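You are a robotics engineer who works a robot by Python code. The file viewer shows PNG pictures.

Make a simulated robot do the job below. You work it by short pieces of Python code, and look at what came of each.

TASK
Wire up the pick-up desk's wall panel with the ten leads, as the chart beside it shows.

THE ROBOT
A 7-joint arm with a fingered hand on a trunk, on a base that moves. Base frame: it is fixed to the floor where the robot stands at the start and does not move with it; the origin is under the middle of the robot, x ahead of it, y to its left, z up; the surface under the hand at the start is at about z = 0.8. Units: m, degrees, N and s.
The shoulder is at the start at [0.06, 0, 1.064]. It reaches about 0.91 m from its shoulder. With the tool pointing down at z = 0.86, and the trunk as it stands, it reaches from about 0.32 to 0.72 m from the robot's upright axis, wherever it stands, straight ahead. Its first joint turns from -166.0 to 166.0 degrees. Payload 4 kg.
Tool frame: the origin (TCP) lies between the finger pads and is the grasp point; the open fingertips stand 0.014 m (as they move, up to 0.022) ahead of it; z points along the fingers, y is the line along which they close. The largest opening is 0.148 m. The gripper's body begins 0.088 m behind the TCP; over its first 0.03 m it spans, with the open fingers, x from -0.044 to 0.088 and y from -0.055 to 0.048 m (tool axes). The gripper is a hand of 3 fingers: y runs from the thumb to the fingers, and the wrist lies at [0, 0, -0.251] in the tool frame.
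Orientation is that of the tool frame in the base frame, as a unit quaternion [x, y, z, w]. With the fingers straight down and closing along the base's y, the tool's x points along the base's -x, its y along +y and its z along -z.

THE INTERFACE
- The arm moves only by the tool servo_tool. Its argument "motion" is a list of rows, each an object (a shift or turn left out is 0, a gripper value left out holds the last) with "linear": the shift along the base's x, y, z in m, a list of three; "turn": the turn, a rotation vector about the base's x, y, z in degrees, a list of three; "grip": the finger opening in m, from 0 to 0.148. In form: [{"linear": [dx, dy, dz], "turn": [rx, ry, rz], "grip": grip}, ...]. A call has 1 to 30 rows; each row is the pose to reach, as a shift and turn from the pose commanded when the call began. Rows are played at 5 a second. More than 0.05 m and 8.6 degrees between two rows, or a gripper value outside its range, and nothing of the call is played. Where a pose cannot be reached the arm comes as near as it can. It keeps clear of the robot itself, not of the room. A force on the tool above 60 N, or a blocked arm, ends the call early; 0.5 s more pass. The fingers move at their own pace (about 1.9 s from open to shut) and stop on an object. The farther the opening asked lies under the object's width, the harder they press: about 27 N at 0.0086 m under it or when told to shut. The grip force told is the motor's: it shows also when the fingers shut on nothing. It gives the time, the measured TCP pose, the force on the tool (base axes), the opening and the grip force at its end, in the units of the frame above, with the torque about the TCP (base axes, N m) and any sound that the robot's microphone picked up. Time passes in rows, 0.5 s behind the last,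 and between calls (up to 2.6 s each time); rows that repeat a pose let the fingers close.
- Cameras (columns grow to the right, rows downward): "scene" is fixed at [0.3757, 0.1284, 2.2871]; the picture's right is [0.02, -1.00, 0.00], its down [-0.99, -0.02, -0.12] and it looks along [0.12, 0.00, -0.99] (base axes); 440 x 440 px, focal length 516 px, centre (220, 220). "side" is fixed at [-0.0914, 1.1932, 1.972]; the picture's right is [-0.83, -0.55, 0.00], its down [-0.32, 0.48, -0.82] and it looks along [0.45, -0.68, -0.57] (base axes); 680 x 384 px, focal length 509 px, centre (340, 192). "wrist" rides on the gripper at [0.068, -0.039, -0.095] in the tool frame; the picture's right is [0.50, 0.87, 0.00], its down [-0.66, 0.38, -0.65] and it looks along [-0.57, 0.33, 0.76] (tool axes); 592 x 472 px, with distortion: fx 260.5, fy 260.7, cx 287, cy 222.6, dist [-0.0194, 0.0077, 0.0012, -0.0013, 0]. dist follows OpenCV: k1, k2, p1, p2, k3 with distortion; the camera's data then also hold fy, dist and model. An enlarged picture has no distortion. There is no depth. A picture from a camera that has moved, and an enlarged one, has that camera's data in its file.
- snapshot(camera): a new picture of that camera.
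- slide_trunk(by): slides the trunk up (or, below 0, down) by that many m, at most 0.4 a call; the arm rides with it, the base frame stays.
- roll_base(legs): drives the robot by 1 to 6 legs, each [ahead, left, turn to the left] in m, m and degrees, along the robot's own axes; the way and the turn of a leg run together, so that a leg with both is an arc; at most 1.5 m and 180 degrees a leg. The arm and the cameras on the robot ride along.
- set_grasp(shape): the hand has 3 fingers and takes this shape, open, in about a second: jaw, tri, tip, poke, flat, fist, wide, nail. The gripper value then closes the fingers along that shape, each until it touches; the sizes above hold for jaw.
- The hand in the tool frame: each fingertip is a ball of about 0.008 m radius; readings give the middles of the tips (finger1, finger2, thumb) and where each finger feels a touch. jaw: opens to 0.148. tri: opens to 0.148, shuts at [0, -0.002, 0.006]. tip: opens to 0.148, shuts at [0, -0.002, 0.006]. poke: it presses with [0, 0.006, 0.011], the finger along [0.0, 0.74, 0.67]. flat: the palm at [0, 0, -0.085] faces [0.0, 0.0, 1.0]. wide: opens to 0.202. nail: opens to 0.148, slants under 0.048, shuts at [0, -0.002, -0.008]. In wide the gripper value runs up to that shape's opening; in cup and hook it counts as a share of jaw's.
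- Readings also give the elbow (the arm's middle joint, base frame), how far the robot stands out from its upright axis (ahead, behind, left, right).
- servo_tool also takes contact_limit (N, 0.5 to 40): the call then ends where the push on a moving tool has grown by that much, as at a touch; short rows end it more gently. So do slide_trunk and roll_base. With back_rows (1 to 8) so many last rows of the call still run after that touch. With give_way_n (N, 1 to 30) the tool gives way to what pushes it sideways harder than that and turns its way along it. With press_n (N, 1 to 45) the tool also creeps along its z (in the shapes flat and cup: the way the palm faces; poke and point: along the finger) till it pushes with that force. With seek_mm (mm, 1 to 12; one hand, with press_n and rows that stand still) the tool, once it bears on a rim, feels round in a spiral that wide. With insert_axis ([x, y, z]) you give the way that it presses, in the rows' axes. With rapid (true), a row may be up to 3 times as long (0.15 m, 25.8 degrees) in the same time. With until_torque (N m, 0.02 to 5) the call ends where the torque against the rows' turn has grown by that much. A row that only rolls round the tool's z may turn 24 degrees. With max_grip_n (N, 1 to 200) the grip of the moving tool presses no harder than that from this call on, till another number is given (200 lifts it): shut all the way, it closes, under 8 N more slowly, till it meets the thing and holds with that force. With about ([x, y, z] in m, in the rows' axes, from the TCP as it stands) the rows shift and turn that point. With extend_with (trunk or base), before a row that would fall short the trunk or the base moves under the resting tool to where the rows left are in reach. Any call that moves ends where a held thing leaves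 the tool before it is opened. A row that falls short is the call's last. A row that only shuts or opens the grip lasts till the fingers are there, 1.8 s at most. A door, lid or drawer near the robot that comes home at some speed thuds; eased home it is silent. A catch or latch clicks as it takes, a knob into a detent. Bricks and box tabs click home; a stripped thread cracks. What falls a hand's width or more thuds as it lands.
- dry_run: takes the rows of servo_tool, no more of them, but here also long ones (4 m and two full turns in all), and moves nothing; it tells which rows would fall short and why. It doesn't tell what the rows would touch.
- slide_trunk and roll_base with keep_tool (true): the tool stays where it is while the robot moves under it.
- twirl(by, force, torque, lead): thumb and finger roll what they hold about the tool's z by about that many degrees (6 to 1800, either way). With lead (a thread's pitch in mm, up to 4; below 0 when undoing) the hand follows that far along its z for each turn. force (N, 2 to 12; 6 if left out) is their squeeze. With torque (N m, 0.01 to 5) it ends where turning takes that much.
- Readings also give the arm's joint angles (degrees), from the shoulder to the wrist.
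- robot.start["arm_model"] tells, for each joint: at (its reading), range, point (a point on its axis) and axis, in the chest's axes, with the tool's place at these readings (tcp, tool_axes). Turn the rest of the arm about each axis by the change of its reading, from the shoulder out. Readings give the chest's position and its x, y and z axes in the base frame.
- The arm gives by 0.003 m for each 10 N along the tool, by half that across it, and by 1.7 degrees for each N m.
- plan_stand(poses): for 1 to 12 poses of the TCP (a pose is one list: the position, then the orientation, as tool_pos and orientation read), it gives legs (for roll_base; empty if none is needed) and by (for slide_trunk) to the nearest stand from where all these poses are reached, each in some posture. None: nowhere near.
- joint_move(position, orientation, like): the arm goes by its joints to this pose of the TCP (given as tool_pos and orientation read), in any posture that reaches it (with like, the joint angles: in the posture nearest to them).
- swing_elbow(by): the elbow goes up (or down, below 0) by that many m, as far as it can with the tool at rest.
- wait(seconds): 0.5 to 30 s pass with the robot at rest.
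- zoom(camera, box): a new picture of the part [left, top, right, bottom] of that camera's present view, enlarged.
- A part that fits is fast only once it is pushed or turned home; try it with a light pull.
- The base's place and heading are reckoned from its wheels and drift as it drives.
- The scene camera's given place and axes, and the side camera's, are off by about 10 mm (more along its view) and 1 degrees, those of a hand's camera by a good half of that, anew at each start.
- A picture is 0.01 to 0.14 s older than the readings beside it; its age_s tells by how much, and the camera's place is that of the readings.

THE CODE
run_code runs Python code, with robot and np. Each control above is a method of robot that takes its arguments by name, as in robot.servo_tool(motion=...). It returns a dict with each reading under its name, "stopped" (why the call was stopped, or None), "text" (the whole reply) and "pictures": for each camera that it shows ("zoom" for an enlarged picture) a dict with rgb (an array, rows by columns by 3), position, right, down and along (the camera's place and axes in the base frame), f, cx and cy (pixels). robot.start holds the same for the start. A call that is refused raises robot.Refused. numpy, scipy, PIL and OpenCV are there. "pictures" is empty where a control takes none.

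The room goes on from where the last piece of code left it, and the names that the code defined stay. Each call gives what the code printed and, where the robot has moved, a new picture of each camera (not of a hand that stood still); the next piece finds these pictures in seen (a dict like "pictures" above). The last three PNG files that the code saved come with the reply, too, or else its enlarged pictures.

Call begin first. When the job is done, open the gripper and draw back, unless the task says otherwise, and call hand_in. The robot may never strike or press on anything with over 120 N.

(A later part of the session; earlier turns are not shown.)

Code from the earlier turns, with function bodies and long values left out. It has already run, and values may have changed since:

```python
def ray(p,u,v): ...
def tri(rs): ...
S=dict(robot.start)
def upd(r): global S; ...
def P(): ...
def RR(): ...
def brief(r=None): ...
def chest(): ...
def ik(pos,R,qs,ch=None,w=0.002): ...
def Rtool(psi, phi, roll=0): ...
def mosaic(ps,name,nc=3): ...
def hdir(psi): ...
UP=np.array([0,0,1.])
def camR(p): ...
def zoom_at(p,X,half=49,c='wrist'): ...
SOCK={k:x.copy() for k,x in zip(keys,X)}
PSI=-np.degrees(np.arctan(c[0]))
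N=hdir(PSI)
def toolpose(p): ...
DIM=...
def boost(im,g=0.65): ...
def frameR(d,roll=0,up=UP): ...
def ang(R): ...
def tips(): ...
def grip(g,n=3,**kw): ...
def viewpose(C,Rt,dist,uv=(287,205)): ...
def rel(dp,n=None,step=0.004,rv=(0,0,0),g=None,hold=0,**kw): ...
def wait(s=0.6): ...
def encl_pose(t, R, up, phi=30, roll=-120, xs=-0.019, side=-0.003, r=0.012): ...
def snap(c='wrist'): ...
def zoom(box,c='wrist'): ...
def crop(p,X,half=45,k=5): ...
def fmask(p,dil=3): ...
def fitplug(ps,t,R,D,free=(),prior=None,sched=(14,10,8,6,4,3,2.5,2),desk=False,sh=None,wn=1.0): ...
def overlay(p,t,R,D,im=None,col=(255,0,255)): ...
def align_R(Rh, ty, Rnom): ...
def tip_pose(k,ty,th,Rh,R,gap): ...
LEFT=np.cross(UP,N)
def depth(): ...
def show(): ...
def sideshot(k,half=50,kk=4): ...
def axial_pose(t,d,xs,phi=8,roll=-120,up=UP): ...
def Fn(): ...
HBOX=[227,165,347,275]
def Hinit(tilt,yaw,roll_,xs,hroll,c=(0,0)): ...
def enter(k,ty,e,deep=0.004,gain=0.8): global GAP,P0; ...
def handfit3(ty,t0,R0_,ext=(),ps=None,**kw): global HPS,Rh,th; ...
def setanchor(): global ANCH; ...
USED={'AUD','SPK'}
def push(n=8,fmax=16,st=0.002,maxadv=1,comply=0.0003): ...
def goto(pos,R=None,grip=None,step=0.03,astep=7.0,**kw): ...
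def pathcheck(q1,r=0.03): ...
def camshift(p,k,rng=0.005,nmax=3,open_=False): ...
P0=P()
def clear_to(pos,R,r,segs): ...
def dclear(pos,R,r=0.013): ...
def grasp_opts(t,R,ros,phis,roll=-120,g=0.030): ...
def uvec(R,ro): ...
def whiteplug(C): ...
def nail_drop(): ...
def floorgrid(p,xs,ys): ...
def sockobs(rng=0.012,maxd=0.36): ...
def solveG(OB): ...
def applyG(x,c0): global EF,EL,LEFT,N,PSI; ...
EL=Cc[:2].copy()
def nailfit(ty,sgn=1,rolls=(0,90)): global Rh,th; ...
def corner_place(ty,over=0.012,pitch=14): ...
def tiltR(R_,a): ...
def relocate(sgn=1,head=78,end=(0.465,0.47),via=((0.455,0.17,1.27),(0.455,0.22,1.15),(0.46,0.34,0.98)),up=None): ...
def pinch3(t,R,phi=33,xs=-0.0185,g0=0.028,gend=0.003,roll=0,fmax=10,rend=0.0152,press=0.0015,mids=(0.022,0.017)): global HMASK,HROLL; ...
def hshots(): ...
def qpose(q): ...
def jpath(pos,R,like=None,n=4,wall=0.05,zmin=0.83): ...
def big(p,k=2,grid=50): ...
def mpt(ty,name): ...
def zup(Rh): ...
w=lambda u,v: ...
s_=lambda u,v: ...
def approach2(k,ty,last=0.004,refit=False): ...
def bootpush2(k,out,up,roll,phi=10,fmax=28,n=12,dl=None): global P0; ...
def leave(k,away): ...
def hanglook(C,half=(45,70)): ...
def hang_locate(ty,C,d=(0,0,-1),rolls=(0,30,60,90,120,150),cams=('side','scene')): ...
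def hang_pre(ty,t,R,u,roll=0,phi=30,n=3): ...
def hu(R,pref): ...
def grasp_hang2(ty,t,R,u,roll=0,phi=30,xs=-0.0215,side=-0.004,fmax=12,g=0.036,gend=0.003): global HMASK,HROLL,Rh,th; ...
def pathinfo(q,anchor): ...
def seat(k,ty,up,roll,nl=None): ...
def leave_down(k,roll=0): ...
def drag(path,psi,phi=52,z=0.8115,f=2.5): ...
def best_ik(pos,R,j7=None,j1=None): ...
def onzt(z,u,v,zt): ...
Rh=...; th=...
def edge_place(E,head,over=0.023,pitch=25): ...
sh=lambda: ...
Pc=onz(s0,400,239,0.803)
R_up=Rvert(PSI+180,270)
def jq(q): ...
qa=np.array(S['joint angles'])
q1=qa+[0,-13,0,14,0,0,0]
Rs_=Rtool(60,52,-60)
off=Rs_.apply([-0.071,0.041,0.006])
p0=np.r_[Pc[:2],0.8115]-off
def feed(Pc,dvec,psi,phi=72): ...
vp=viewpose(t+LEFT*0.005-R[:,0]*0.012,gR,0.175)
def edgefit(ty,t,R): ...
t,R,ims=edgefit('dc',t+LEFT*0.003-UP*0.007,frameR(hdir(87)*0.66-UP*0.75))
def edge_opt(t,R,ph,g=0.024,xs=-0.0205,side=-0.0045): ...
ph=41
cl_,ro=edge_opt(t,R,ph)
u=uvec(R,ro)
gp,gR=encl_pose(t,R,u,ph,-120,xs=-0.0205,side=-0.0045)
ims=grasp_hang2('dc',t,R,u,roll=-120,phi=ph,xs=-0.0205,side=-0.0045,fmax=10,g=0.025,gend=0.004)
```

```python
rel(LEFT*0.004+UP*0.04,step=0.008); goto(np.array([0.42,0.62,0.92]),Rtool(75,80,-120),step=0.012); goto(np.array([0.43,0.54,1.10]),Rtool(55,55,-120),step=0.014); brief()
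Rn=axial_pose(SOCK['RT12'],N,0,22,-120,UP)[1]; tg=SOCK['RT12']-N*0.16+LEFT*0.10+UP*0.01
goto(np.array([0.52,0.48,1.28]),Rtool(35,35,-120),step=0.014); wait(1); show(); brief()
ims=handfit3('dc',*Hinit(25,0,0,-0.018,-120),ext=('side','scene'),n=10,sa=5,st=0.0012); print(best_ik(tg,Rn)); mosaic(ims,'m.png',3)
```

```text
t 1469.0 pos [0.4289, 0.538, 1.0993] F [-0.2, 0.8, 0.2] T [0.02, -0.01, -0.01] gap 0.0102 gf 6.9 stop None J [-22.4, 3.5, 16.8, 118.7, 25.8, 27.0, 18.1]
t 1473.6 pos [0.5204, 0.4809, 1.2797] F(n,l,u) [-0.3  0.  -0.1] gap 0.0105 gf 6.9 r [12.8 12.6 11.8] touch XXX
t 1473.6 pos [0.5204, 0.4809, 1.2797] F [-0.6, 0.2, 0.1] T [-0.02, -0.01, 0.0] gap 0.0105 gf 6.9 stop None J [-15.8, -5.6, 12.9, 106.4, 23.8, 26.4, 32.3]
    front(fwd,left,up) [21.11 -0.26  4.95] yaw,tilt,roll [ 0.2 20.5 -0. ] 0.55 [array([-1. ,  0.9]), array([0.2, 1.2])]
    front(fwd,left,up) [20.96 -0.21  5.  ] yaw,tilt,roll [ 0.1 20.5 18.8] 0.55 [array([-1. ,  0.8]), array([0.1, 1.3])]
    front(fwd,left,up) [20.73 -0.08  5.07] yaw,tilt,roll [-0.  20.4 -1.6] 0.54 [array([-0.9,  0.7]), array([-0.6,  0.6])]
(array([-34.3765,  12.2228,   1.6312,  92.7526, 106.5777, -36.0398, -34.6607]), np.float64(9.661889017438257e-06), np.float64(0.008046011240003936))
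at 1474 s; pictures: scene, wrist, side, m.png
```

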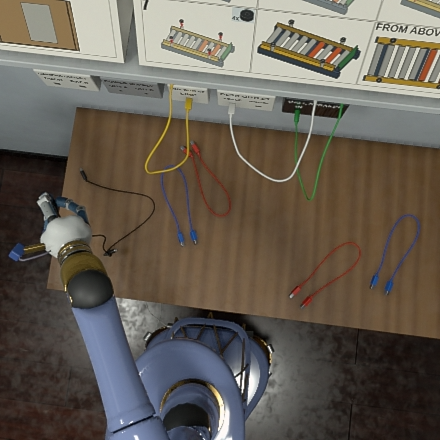

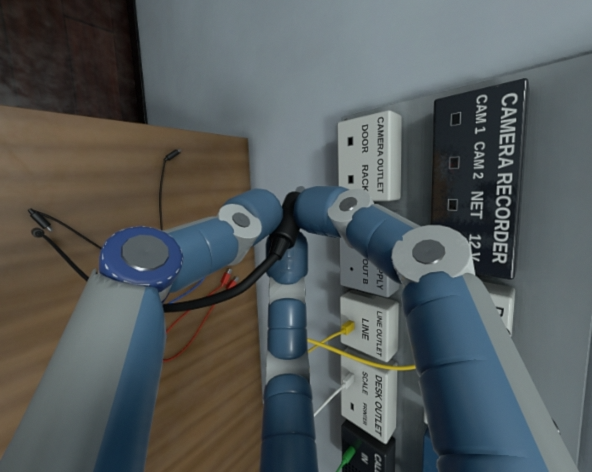

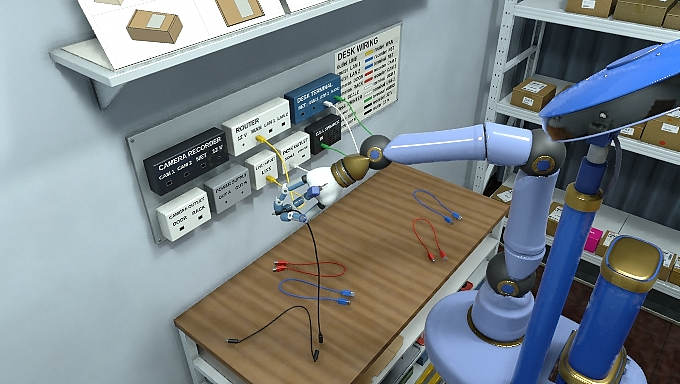

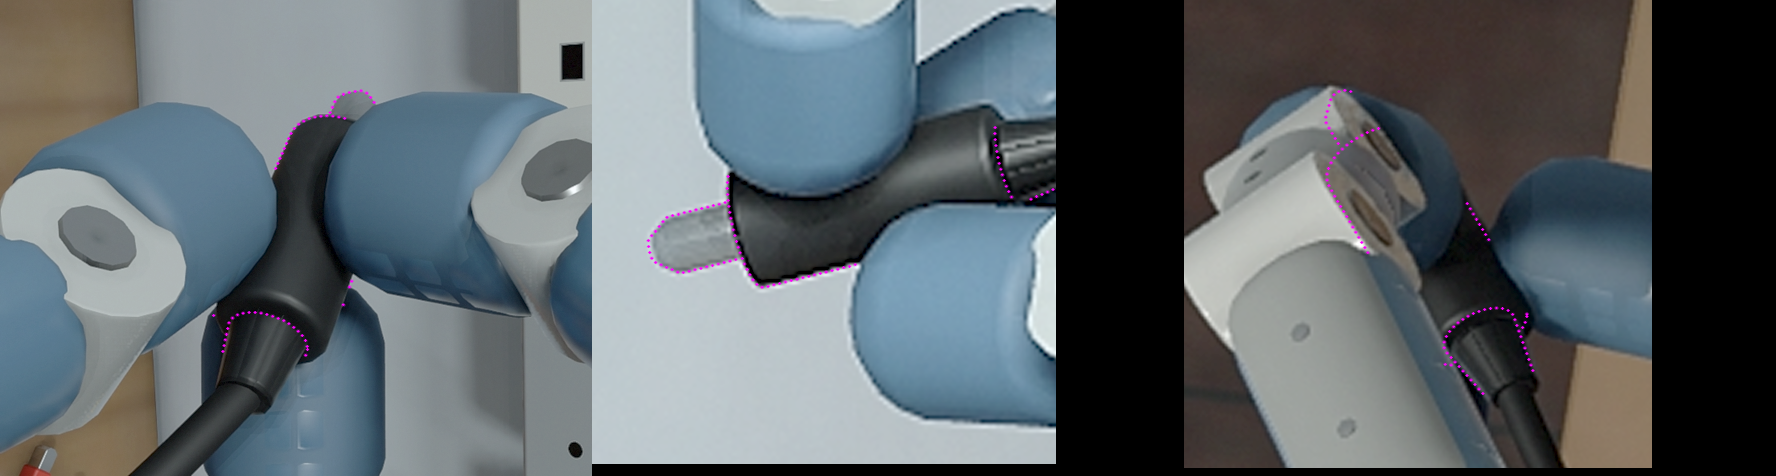

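```python
Rn=axial_pose(SOCK['RT12'],N,0,20.5,-120,LEFT)[1]; Ri=align_R(Rh,'dc',Rn); pp=tip_pose('RT12','dc',th,Rh,Ri,0.10)+LEFT*0.12+UP*0.005
q=best_ik(pp,Ri)[0]; print(q,pathcheck(q),pathinfo(q,pp))
jpath(pp,Ri,n=4); wait(1.5); show(); brief()
ims=handfit3('dc',th,Rh,ext=('side','scene'),n=8,sa=3,st=0.0008); print(camshift(snap(),'RT12')[:2]); mosaic(ims,'m.png',3)
```

```text
[-45.1281  32.1193  -2.115   80.8813  80.5929 -66.9024 -94.7279] (0.099, 1.196) ([0.171, 0.133, 0.112, 0.097, 0.076, 0.044, 0.0], [[0.52, 0.48, 1.28], [0.58, 0.51, 1.32], [0.63, 0.51, 1.34], [0.67, 0.5, 1.35], [0.7, 0.48, 1.34], [0.7, 0.46, 1.32], [0.68, 0.43, 1.28]])
jpath [-44.5, 32.4, -1.0, 80.5, 80.4, -67.5, -95.0] 0.099 1.196
t 1481.5 pos [0.6856, 0.4349, 1.2837] F(n,l,u) [-0.2  0.  -0.3] gap 0.0097 gf 9.7 r [11.  12.6 10.9] touch XXX
t 1481.5 pos [0.6856, 0.4349, 1.2837] F [0.1, -1.2, -0.5] T [-0.01, -0.01, 0.0] gap 0.0097 gf 9.7 stop None J [-44.5, 32.4, -1.0, 80.4, 80.4, -67.5, -95.0]
    front(fwd,left,up) [22.82 -1.16  3.54] yaw,tilt,roll [ -0.5  14.3 -21.9] 0.5 [array([ 0.4, -0.2]), array([0.8, 0.7])]
    front(fwd,left,up) [23.03 -1.24  3.51] yaw,tilt,roll [-0.6 14.3  6.4] 0.48 [array([ 0.3, -0.3]), array([0.9, 0.6])]
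    front(fwd,left,up) [23.17 -1.29  3.53] yaw,tilt,roll [-0.8 14.2  1.2] 0.47 [array([ 0.2, -0.3]), array([1. , 0.4])]
(array([ 0.0013, -0.0002, -0.0004]), ['RT12', 'R12', 'LAN1', 'RNET'])
at 1483 s; pictures: scene, wrist, side, m.png
```

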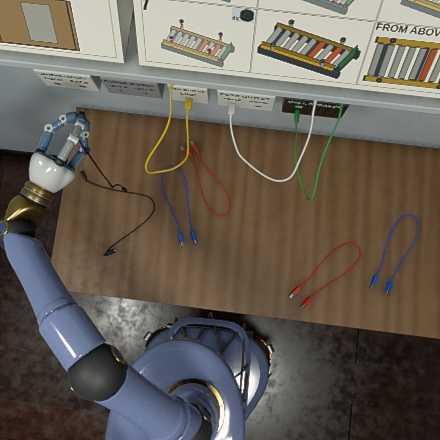

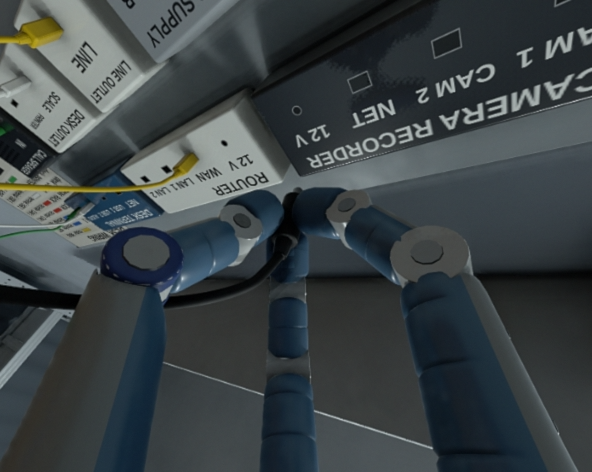

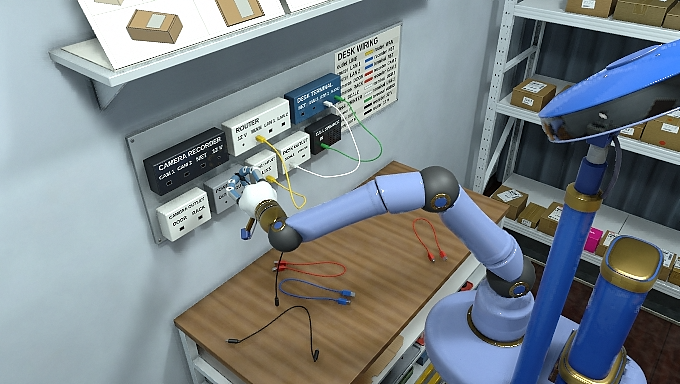

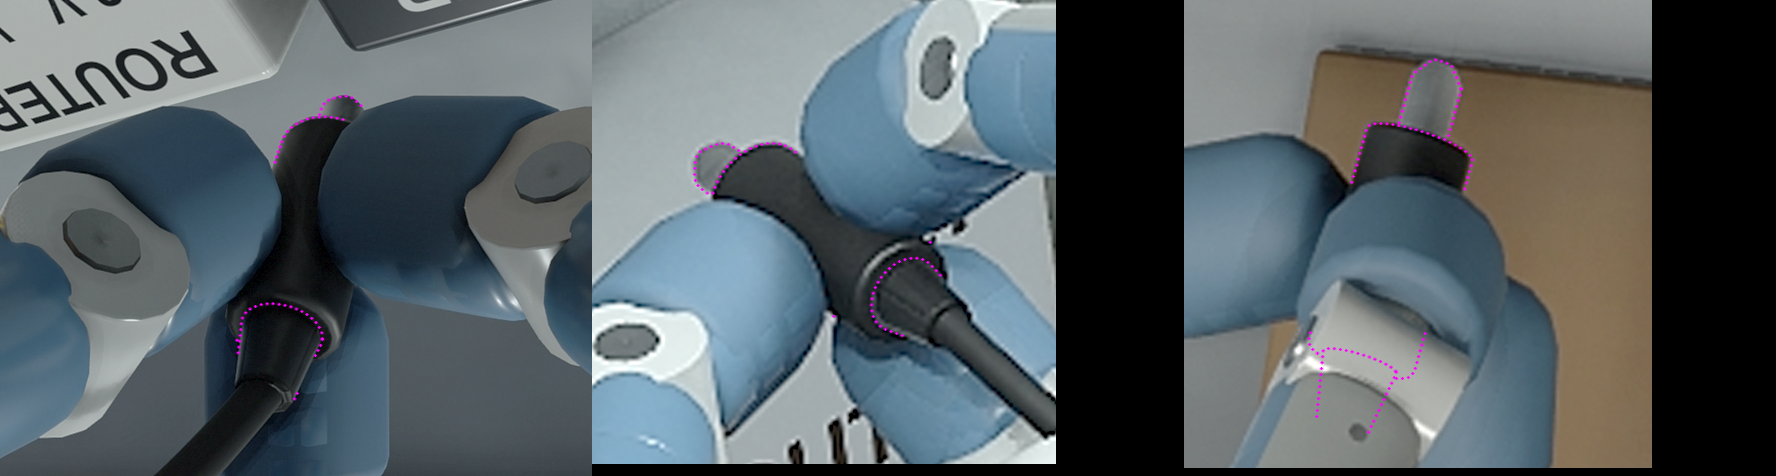

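```python
DL=np.zeros(3)
def extcam(p):
    w=snap(); tp,Rt=toolpose(w); q=dict(p); q.pop('ft',None); R=Rt.T@camR(p); q['position']=Rt.T@(p['position']-tp-DL); q['right'],q['down'],q['along']=R[:,0],R[:,1],R[:,2]; return q
def handfit4(ty,k,ext=('side','scene'),n=6,sa=3,**kw):
    global DL
    dl,js,_,_=camshift(snap(),k); DL=dl if len(js)>=2 else np.zeros(3); print('DL',(DL*1000).round(1),js)
    try: return handfit3(ty,th,Rh,ext=ext,n=n,sa=sa,st=0.0008,**kw)
    finally: DL=np.zeros(3)
ims=handfit4('dc','RT12'); wait(15); show()
ims=handfit4('dc','RT12'); mosaic(ims,'m.png',3)
```

```text
DL [ 1.3 -0.2 -0.4] ['RT12', 'R12', 'LAN1', 'RNET']
    front(fwd,left,up) [22.51 -0.96  3.67] yaw,tilt,roll [ -0.7  14.3 -31.8] 0.47 [array([-0.4,  0.1]), array([ 0.8, -0.1])]
    front(fwd,left,up) [22.51 -0.95  3.66] yaw,tilt,roll [-0.7 14.3 -6.9] 0.46 [array([-0.4,  0.1]), array([ 0.8, -0.1])]
    front(fwd,left,up) [22.51 -0.95  3.66] yaw,tilt,roll [ -0.7  14.3 -17.7] 0.46 [array([-0.4,  0.1]), array([ 0.8, -0.1])]
t 1497.9 pos [0.6856, 0.4349, 1.2837] F(n,l,u) [ 0.   0.1 -0.3] gap 0.0097 gf 10.0 r [11.  12.6 10.9] touch XXX
DL [ 1.3 -0.1 -0.4] ['RT12', 'R12', 'LAN1', 'RNET']
    front(fwd,left,up) [22.53 -0.96  3.66] yaw,tilt,roll [ -0.7  14.2 -41.7] 0.46 [array([-0.4,  0.1]), array([ 0.9, -0.1])]
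    front(fwd,left,up) [22.65 -1.01  3.67] yaw,tilt,roll [ -0.9  14.2 -32.8] 0.45 [array([-0.5,  0. ]), array([ 0.9, -0.2])]
    front(fwd,left,up) [22.6  -0.99  3.67] yaw,tilt,roll [ -0.9  14.2 -33.7] 0.44 [array([-0.5,  0.1]), array([ 0.9, -0.2])]
at 1498 s; pictures: scene, wrist, side, m.png
```

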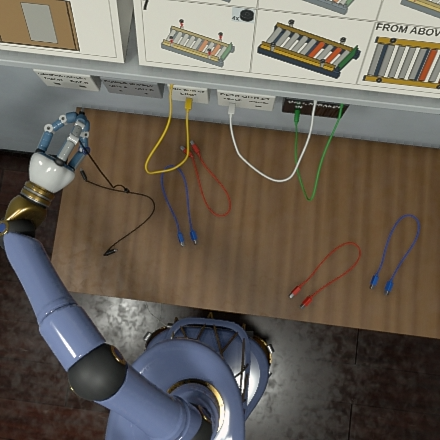

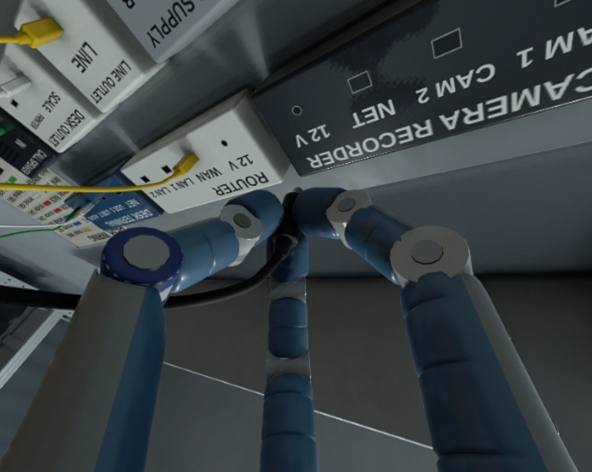

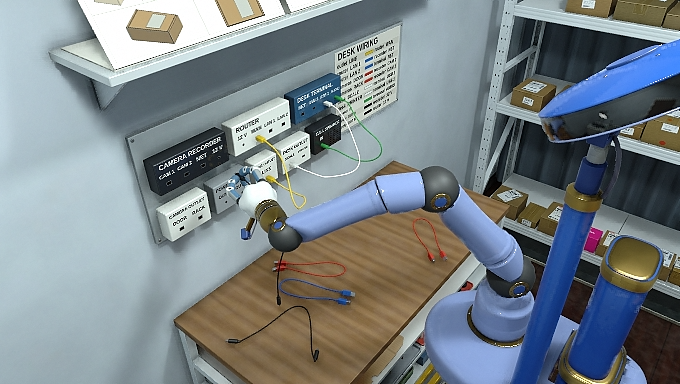

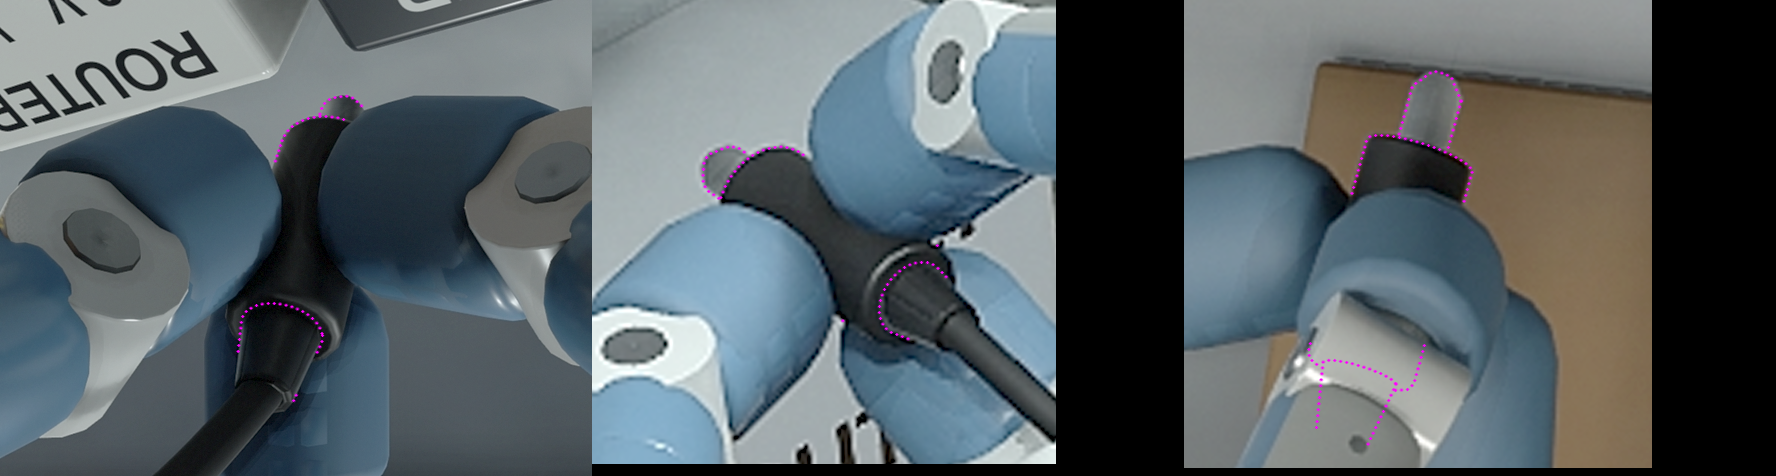

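```python
setanchor(); HMASK=None
Ri=align_R(Rh,'dc',RR()); pp=tip_pose('RT12','dc',th,Rh,Ri,0.028)
goto(pp+LEFT*0.12,Ri,step=0.01,astep=3); goto(pp,Ri,step=0.008,contact_limit=4); wait(1)
e,ims=approach2('RT12','dc',refit=True); brief(); mosaic(ims+[sideshot('RT12')],'m.png',3)
```

```text
RT12: cam [-0.3 -0.9 -0.6] ['R12'] 1.05 | err n,l,u [15.17 -0.36  1.94] | plug ypr [  -0.6   -0.4 -132. ] | fit 0.76 front(fwd,left,up) [22.43 -0.95  3.35] yaw,tilt,roll [ -0.2  13.7 -41.9] gap 0.0097
RT12: cam [ 0.2 -0.6 -0.6] ['R12'] 0.74 | err n,l,u [3.81 0.35 0.41] | plug ypr [   0.3    0.1 -131.8] | fit 0.61 front(fwd,left,up) [22.43 -0.94  3.35] yaw,tilt,roll [ -0.2  13.6 -41.9] gap 0.0097
t 1510.4 pos [0.763, 0.304, 1.2792] F [0.6, -0.3, -0.4] T [-0.01, 0.02, 0.0] gap 0.0097 gf 10.1 stop None J [-28.6, 29.4, -5.9, 86.2, 63.5, -43.6, -81.6]
at 1511 s; pictures: scene, wrist, side, m.png
```

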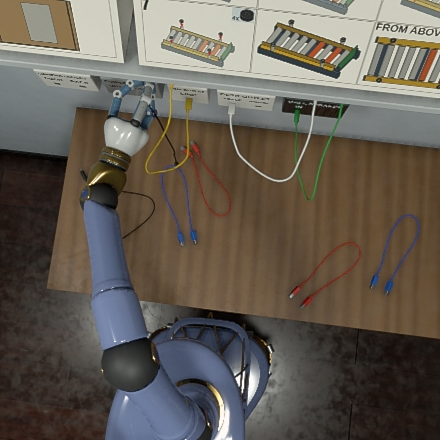

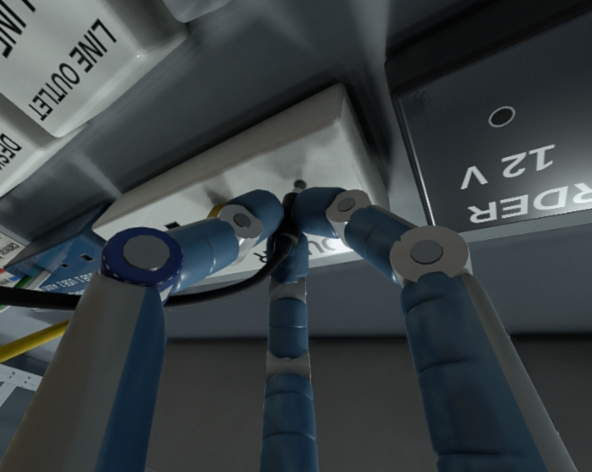

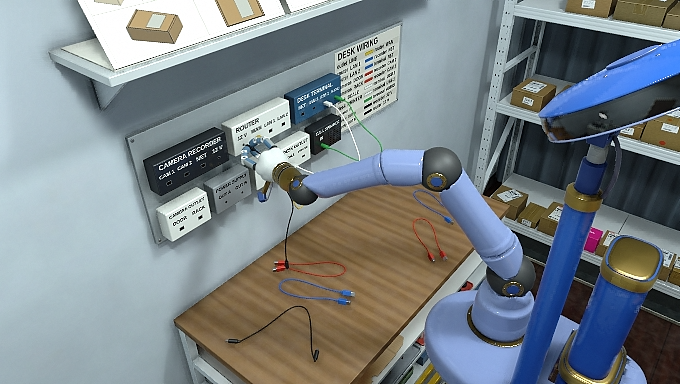

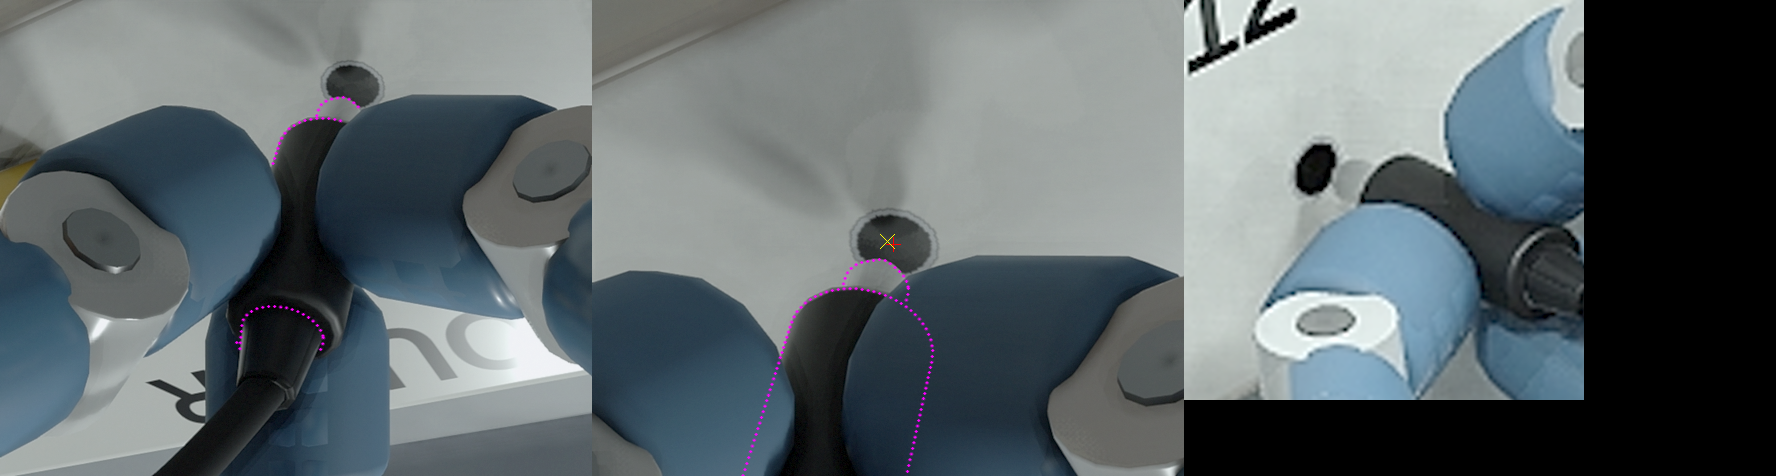

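```python
ok=enter('RT12','dc',e,deep=0.005,gain=0.7); ims=[sideshot('RT12')]
if (P()-P0)@N>0.0015: got=push(7,fmax=14,st=0.0015,maxadv=0.0125); show()
mosaic(ims+[sideshot('RT12'),boost(zoom(HBOX)['rgb'])],'m.png',3)
```

```text
t 1514.5 pos [0.7679, 0.3027, 1.2806] F(n,l,u) [-0.6 -0.1 -1. ] gap 0.0097 gf 10.0 r [11.  12.6 10.9] touch XXX
adv 1.1 STOP
at 1515 s; pictures: scene, wrist, side, m.png
```

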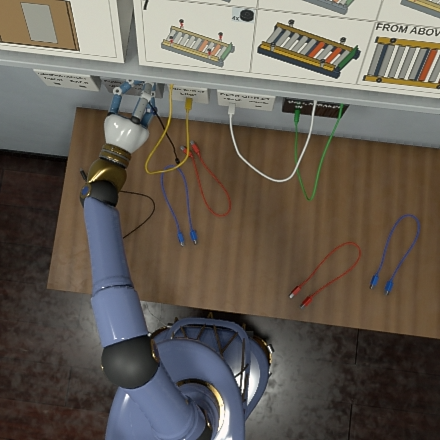

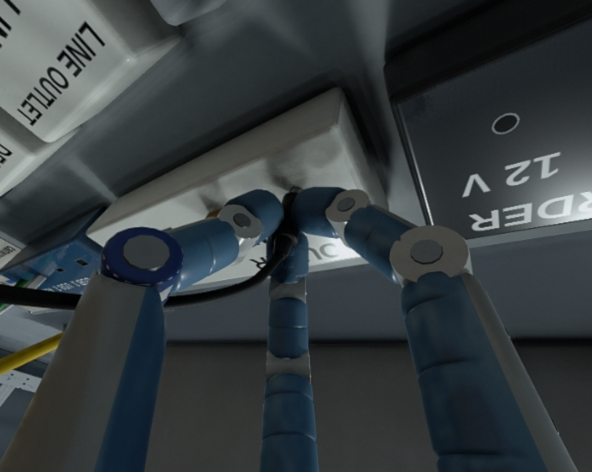

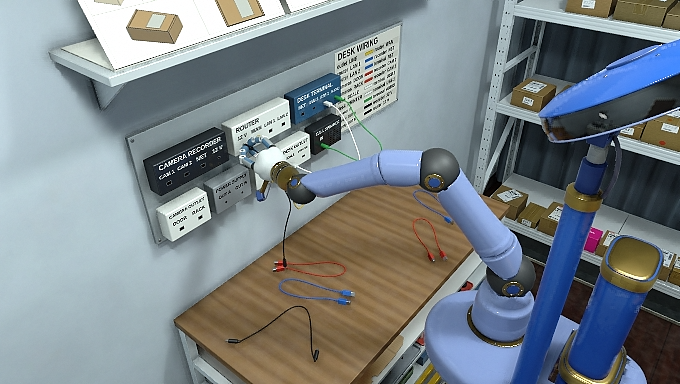

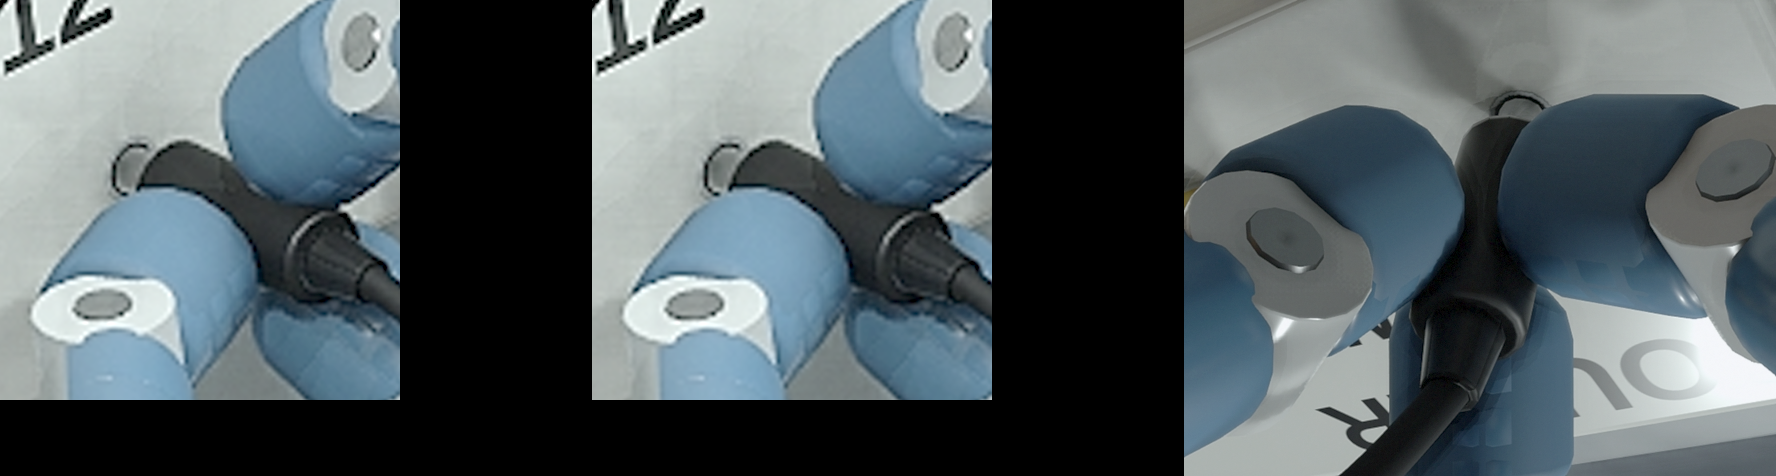

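```python
got=push(9,fmax=15,st=0.0015,maxadv=0.0125); show()
mosaic([sideshot('RT12'),boost(zoom(HBOX)['rgb'])],'m.png',3)
```

```text
adv 1.4 [-2.5 -0.2 -0.6] gap 0.0098  
    adv 2.5 [-4.2  0.1 -1.1] gap 0.0098  
    adv 4.2 [-6.   0.2 -0.6] gap 0.0099  
    adv 4.4 [-7.7  0.2 -1. ] gap 0.01  
    adv 4.7 [-8.7  0.  -0.4] gap 0.01  
    adv 7.3 [-10.5  -0.1  -1.1] gap 0.0102  
    adv 8.8 [-8.6 -0.3 -0.6] gap 0.0103 SNAP 
    adv 10.9 [-8.8 -0.   0.1] gap 0.0103  
    adv 11.3 [-10.3   0.1  -0. ] gap 0.0103  
t 1523.5 pos [0.778, 0.3014, 1.2789] F(n,l,u) [-10.3   0.1  -0. ] gap 0.0103 gf 10.1 r [10.8 11.5 10.9] touch XXX
at 1524 s; pictures: scene, wrist, side, m.png
```

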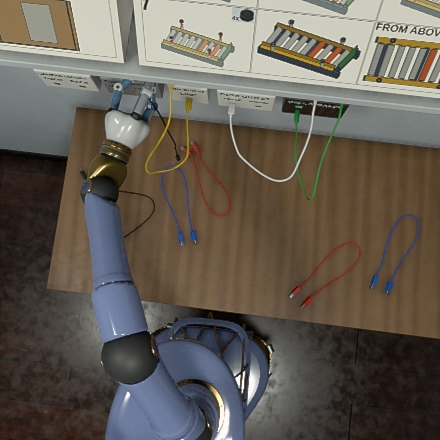

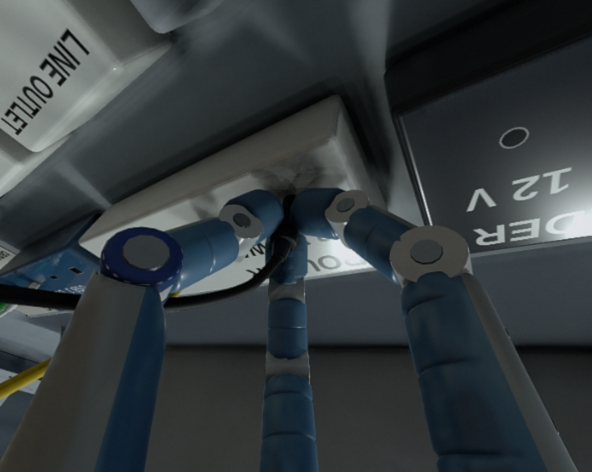

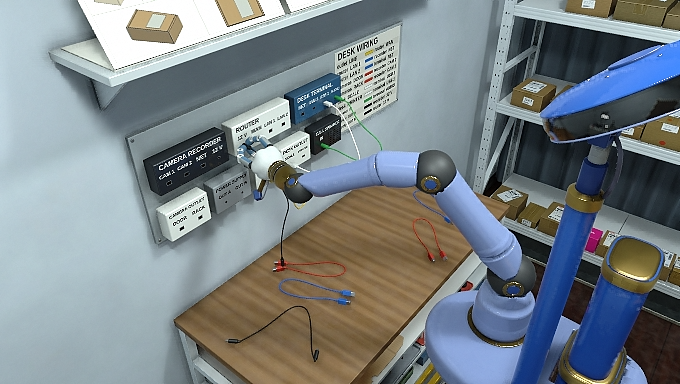

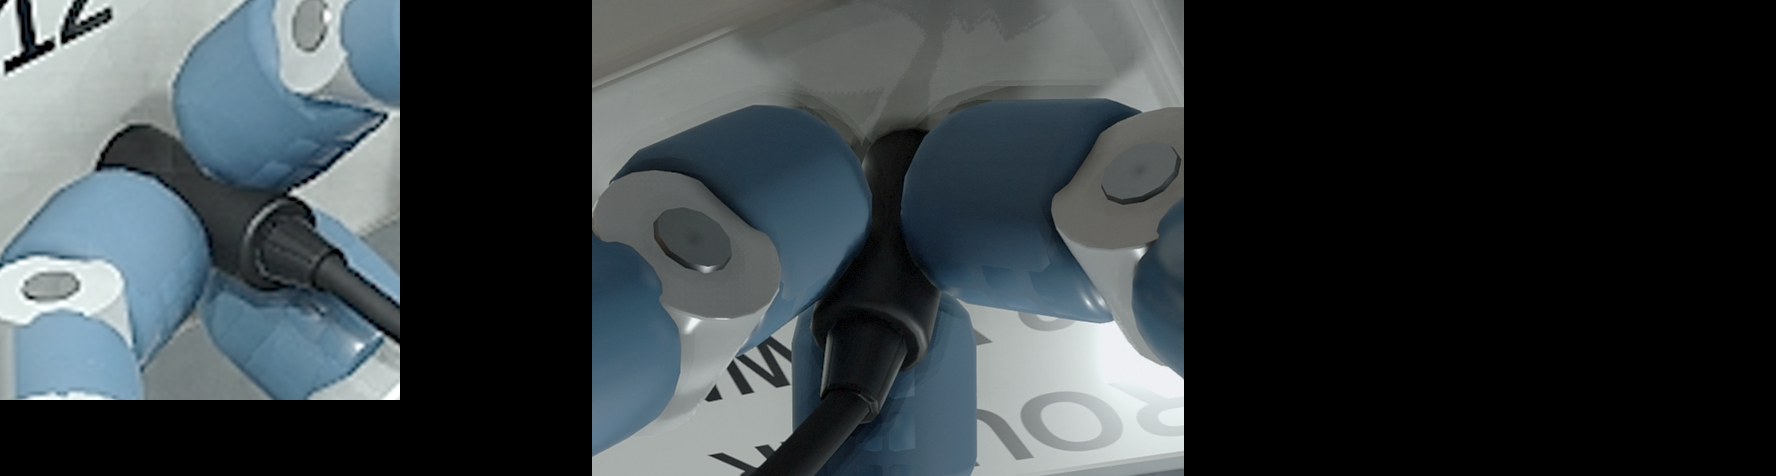

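```python
import inspect
print(SOCK)
print(P(),RR())
```

```text
{'DOOR': array([0.8291, 0.5322, 1.1347]), 'RACK': array([0.8214, 0.4725, 1.1346]), 'OUTA': array([0.8104, 0.3832, 1.1345]), 'OUTB': array([0.8028, 0.3235, 1.1344]), 'LINE': array([0.7903, 0.2241, 1.1343]), 'SCALE': array([0.7775, 0.1248, 1.1342]), 'PRINTER': array([0.7703, 0.065 , 1.1341]), 'SPK': array([ 0.759 , -0.0244,  1.1339]), 'CAM1': array([0.8295, 0.537 , 1.2799]), 'CAM2': array([0.823 , 0.4853, 1.2799]), 'RNET': array([0.8165, 0.4337, 1.2798]), 'R12': array([0.81  , 0.382 , 1.2797]), 'RT12': array([0.7993, 0.2965, 1.2796]), 'WAN': array([0.7928, 0.2448, 1.2796]), 'LAN1': array([0.7863, 0.1931, 1.2795]), 'LAN2': array([0.7798, 0.1414, 1.2794]), 'TNET': array([0.7695, 0.0578, 1.2794]), 'USB1': array([0.7628, 0.0061, 1.2792]), 'USB2': array([ 0.7561, -0.0455,  1.2791]), 'AUD': array([ 0.7498, -0.0971,  1.279 ])}
[0.778  0.3014 1.2789] Rotation.from_matrix(array([[ 0.3004,  0.1755,  0.9375],
                            [ 0.8113,  0.4699, -0.3479],
                            [-0.5016,  0.8651, -0.0013]]))
at 1524 s; pictures: none, as the robot has not moved
```

```python
print(depth()); push(2,fmax=12,st=0.001); show()
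leave('RT12',LEFT)
print(USED)
```

```text
adv 11.3
    adv 12.0 [-13.2  -1.    0.1] gap 0.0109  
t 1524.5 pos [0.7789, 0.3028, 1.279] F(n,l,u) [-13.2  -1.    0.1] gap 0.0109 gf 10.2 r [10.8 11.5 10.9] touch XXX
t 1533.6 pos [0.6868, 0.4094, 1.2788] F(n,l,u) [0.2 0.1 0.2] gap 0.0598 gf 0.1 r [38.  38.3 37.8] touch ---
{'LINE', 'USB2', 'SCALE', 'AUD', 'RT12', 'WAN', 'SPK'}
at 1534 s; pictures: scene, wrist, side
```

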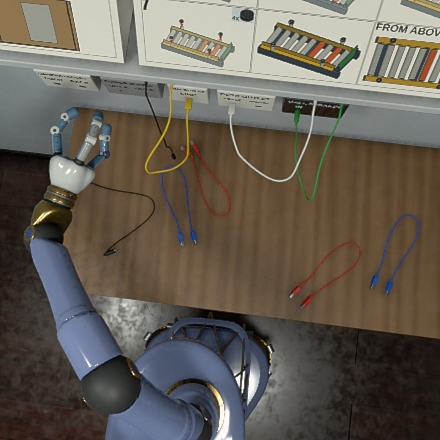

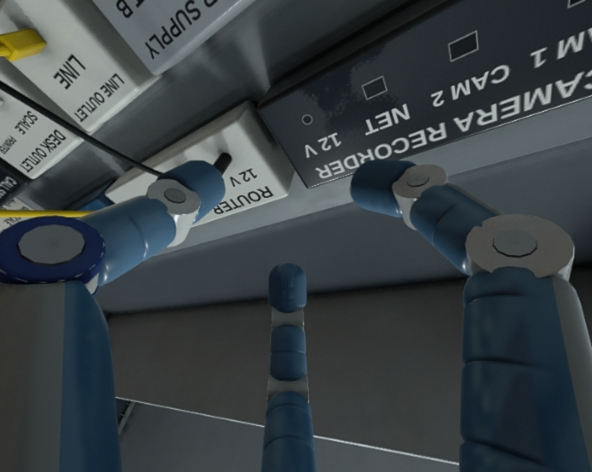

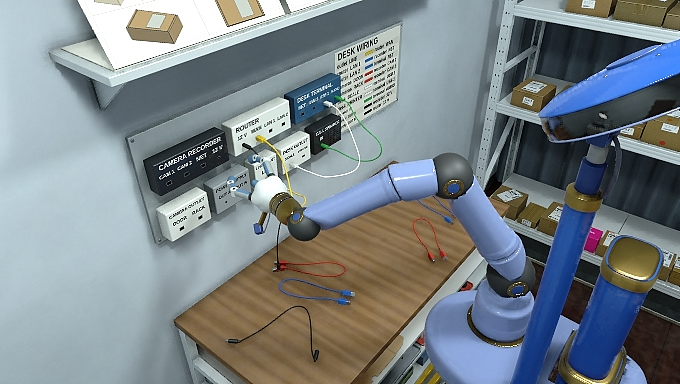

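```python
a,b=hanglook(np.array([0.72,0.27,0.85]))
mosaic([a['rgb'],b['rgb']]) if False else None
```

```text
at 1534 s; pictures: 2299_zoom.png, 2301_zoom.png
```

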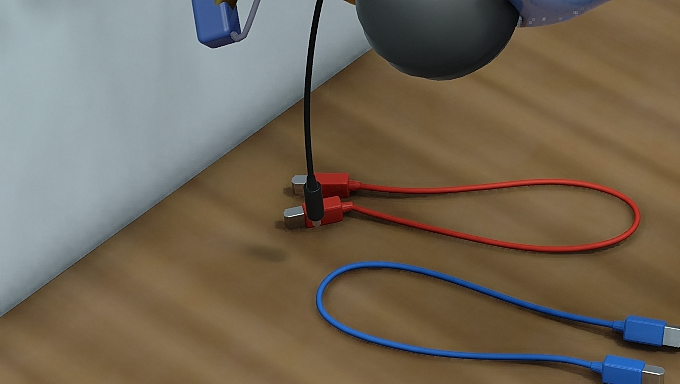

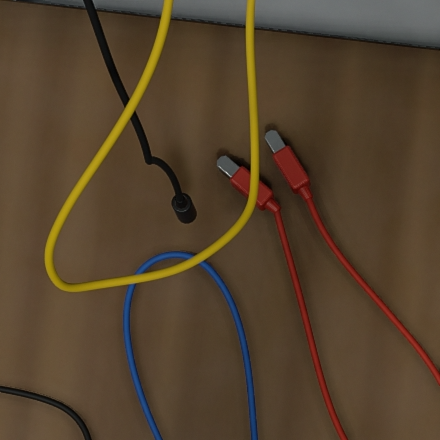

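```python
C,er=tri([ray(a,314,202),ray(b,183,207)]); print(C,er)
t,R,ims=hang_locate('dc',C)
mosaic(ims,'m.png',2); print(DIM['dc'])
# yellow loop bulge
s=snap('side'); sc=snap('scene')
z1=zoom_at(s,np.array([0.68,0.28,1.1]),90,'side')
```

```text
[0.7247 0.2904 0.8559] [np.float64(0.000547691032664105), np.float64(0.0005476910326641159)]
hang [0.7245 0.29   0.8432] [ 0.009 -0.004 -1.   ] wide normal heading [(0.48, -175)] [array([0.2, 0.2])]
{'L': 0.026, 'W': 0.0119, 'H': 0.0119, 'nl': 0.0095, 'nw': 0.0055, 'nh': 0.0055, 'rnd': 1, 'ch': 0.0016, 'cl': 0.0022, 'b0': 0.0082, 'b1': 0.0056, 'bl': 0.008, 'e': 0.0009}
at 1534 s; pictures: m.png
```

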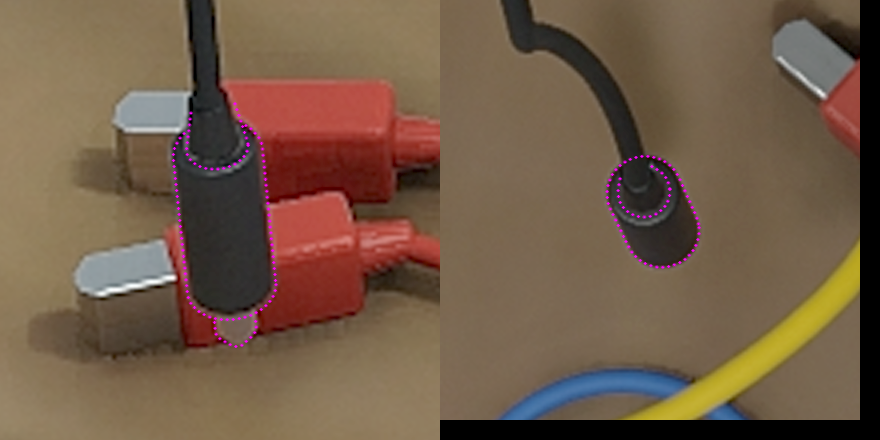

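```python
for hd in (110,125,140,155):
  for ro in (0,-120):
    u=hdir(PSI+hd); gp,gR=encl_pose(t,R,u,32,ro,xs=-0.0225,side=-0.005)
    q,e,a_=best_ik(gp,gR); w=gp-gR.apply([0,0,0.251]); cam=gp+gR.apply([0.068,-0.039,-0.095])
    print(hd,ro,q.round(0),round(e,4),round(a_,1),'wrist',w.round(3),'cam',cam.round(3),np.linalg.norm(w-[0.63,0.31,1.08]).round(3))
print(S['joint angles'],chest()[0], S['text'][:900])
```

```text
110 0 [-24.  87. -16.  13. -17.  82.  97.] 0.0024 0.9 wrist [0.692 0.423 1.079] cam [0.771 0.389 0.927] 0.129
110 -120 [-24.  86. -10.  13. -23.  82. -22.] 0.0024 0.8 wrist [0.692 0.423 1.079] cam [0.639 0.36  0.925] 0.129
125 0 [-25.  70.  -7.  47. -30.  60.  94.] 0.0 0.0 wrist [0.659 0.411 1.079] cam [0.744 0.398 0.926] 0.105
125 -120 [-23.  70.  -1.  47. -36.  61. -24.] 0.0 0.0 wrist [0.659 0.411 1.079] cam [0.624 0.335 0.925] 0.105
140 0 [-21.  62.   1.  63. -42.  47.  90.] 0.0 0.0 wrist [0.63  0.391 1.078] cam [0.715 0.4   0.926] 0.081
140 -120 [-25.  63.  -7.  63. -34.  44. -34.] 0.0 0.0 wrist [0.63  0.391 1.078] cam [0.615 0.308 0.925] 0.081
155 0 [-36.  61. -29.  73.   1.  27.  52.] 0.0 0.0 wrist [0.608 0.363 1.078] cam [0.687 0.394 0.926] 0.058
155 -120 [-35.  61. -28.  73.  -3.  27. -66.] 0.0 0.0 wrist [0.608 0.363 1.078] cam [0.615 0.279 0.926] 0.058
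[-40.5, 26.0, -1.4, 91.7, 71.9, -58.2, -86.9] [-0.008   0.2361  1.1111] time: 1533.6
tool_pos: [0.6868, 0.4094, 1.2788]
orientation: [0.457, 0.54, 0.239, 0.665]
contact_force: [0.5, 0.4, 0.4]
mean force: [0.17, 0.04, 0.16]
torque: [-0.03, 0.02, 0.01]
finger_gap: 0.0598
gripper_force: 0.1
shape: jaw
fingertips: [[0.0328, 0.0191, 0.0056], [-0.0333, 0.0189, 0.0064], [-0.0002, -0.0378, 0.0065]]
joint angles: [-40.5, 26.0, -1.4, 91.7, 71.9, -58.2, -86.9]
elbow: [0.2, 0.3313, 1.3962]
trunk travel left (down, up): [-0.546, 0.044]
robot x, y, heading: [-0.0083, 0.2374, -5.9]
stands out: [0.702, 0.295, 0.367, 0.305]
chest position: [-0.008, 0.2361, 1.1111]
chest axes: [[0.9948, -0.1021, -0.0001], [0.1021, 0.9948, -0.0002], [0.0001, 0.0001, 1.0]]
at 1534 s; pictures: none, as the robot has not moved
```

```python
u=hdir(PSI+125); gp,gR=encl_pose(t,R,u,32,-120,xs=-0.0225,side=-0.005); pre=gp+u*0.105+UP*0.06
q,e,a_=best_ik(pre,gR); print(q.round(0),e,pathcheck(q),pathinfo(q,SOCK['RT12']))
```

```text
[-32.  61.   0.  53. -35.  68. -17.] 2.087824059516948e-05 (0.068, 0.896) ([0.158, 0.232, 0.322, 0.386, 0.416, 0.413, 0.385], [[0.69, 0.41, 1.28], [0.74, 0.52, 1.25], [0.74, 0.6, 1.18], [0.72, 0.62, 1.09], [0.7, 0.59, 1.0], [0.69, 0.5, 0.94], [0.67, 0.39, 0.93]])
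at 1534 s; pictures: none, as the robot has not moved
```

```python
t1,R1,ims=hang_pre('dc',t,R,u,-120,phi=32,n=4); show(); mosaic(ims,'m.png',2)
```

```text
jpath [-32.1, 61.3, -0.5, 53.2, -34.7, 67.9, -17.9] 0.068 0.896
moved [ 2.1 -1.5 -1. ] [-0.013 -0.006 -1.   ] -179 0.41 [ 0.0009 -0.0005]
t 1542.8 pos [0.6955, 0.3409, 0.8779] F(n,l,u) [ 0.1 -0.2  0. ] gap 0.0502 gf 0.1 r [32.  32.3 33.6] touch ---
at 1543 s; pictures: scene, wrist, side, m.png
```

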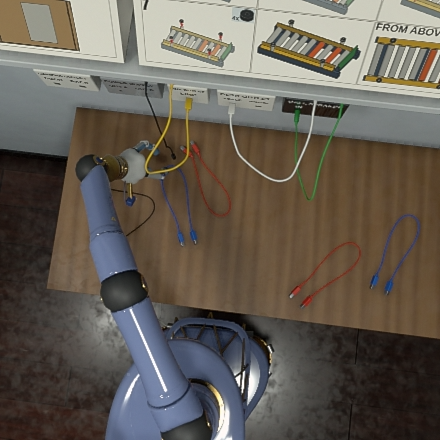

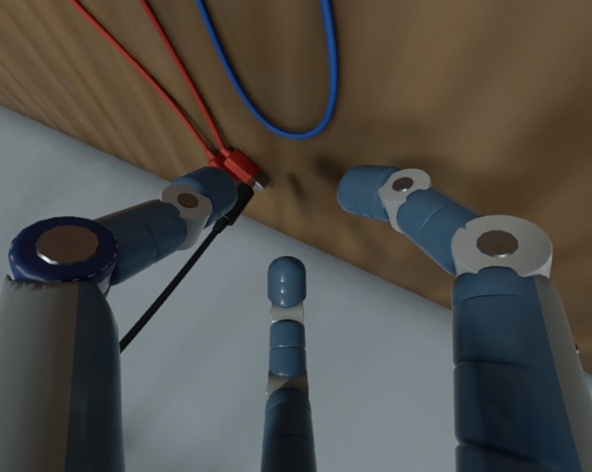

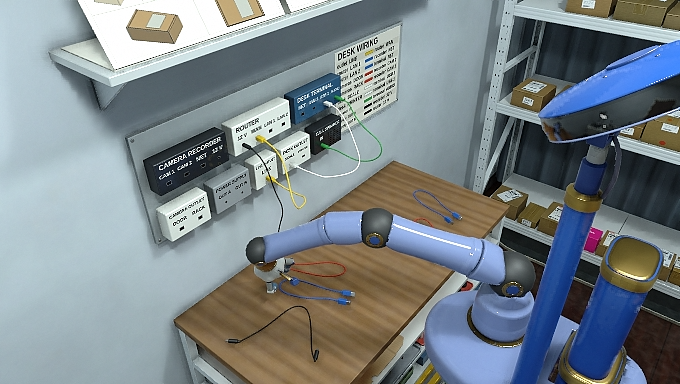

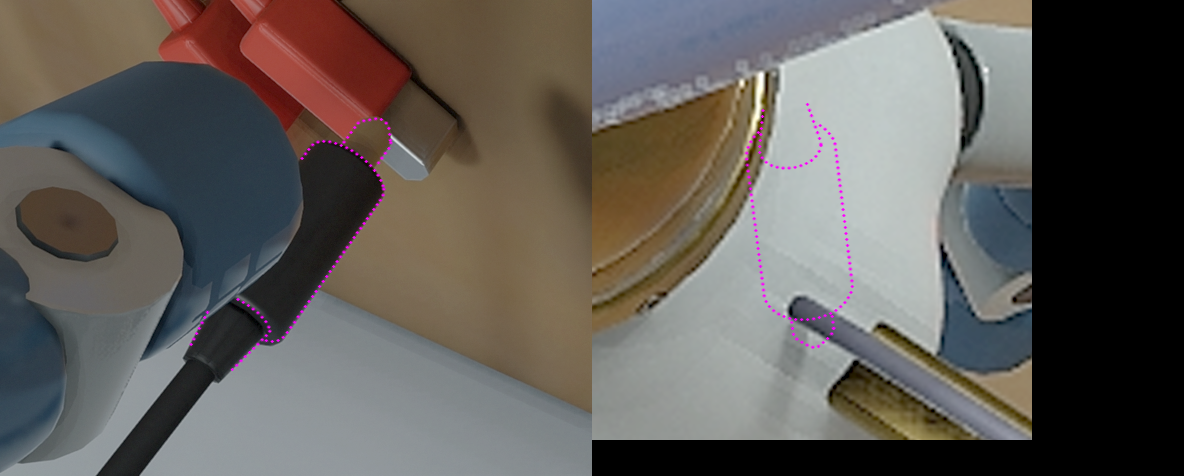

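```python
t2=t+0.3*(t1-t)
ims=grasp_hang2('dc',t2,R,u,-120,phi=32,xs=-0.0215,side=-0.004,fmax=10,g=0.034,gend=0.004); mosaic(ims,'m.png',3)
```

```text
t 1553.2 pos [0.7231, 0.294, 0.8648] F(n,l,u) [-0.1 -0.1 -0.1] gap 0.0114 gf 9.8 r [11.6 11.7 10.4] touch XXX
nominal front(fwd,left,up) [20.54  0.61  6.18] yaw,tilt,roll [ -0.4  32.1 -66.5]
t 1556.2 pos [0.7231, 0.294, 0.8648] F(n,l,u) [-0.   0.   0.1] gap 0.0114 gf 10.0 r [11.6 11.7 10.4] touch XXX
at 1556 s; pictures: scene, wrist, side, m.png
```

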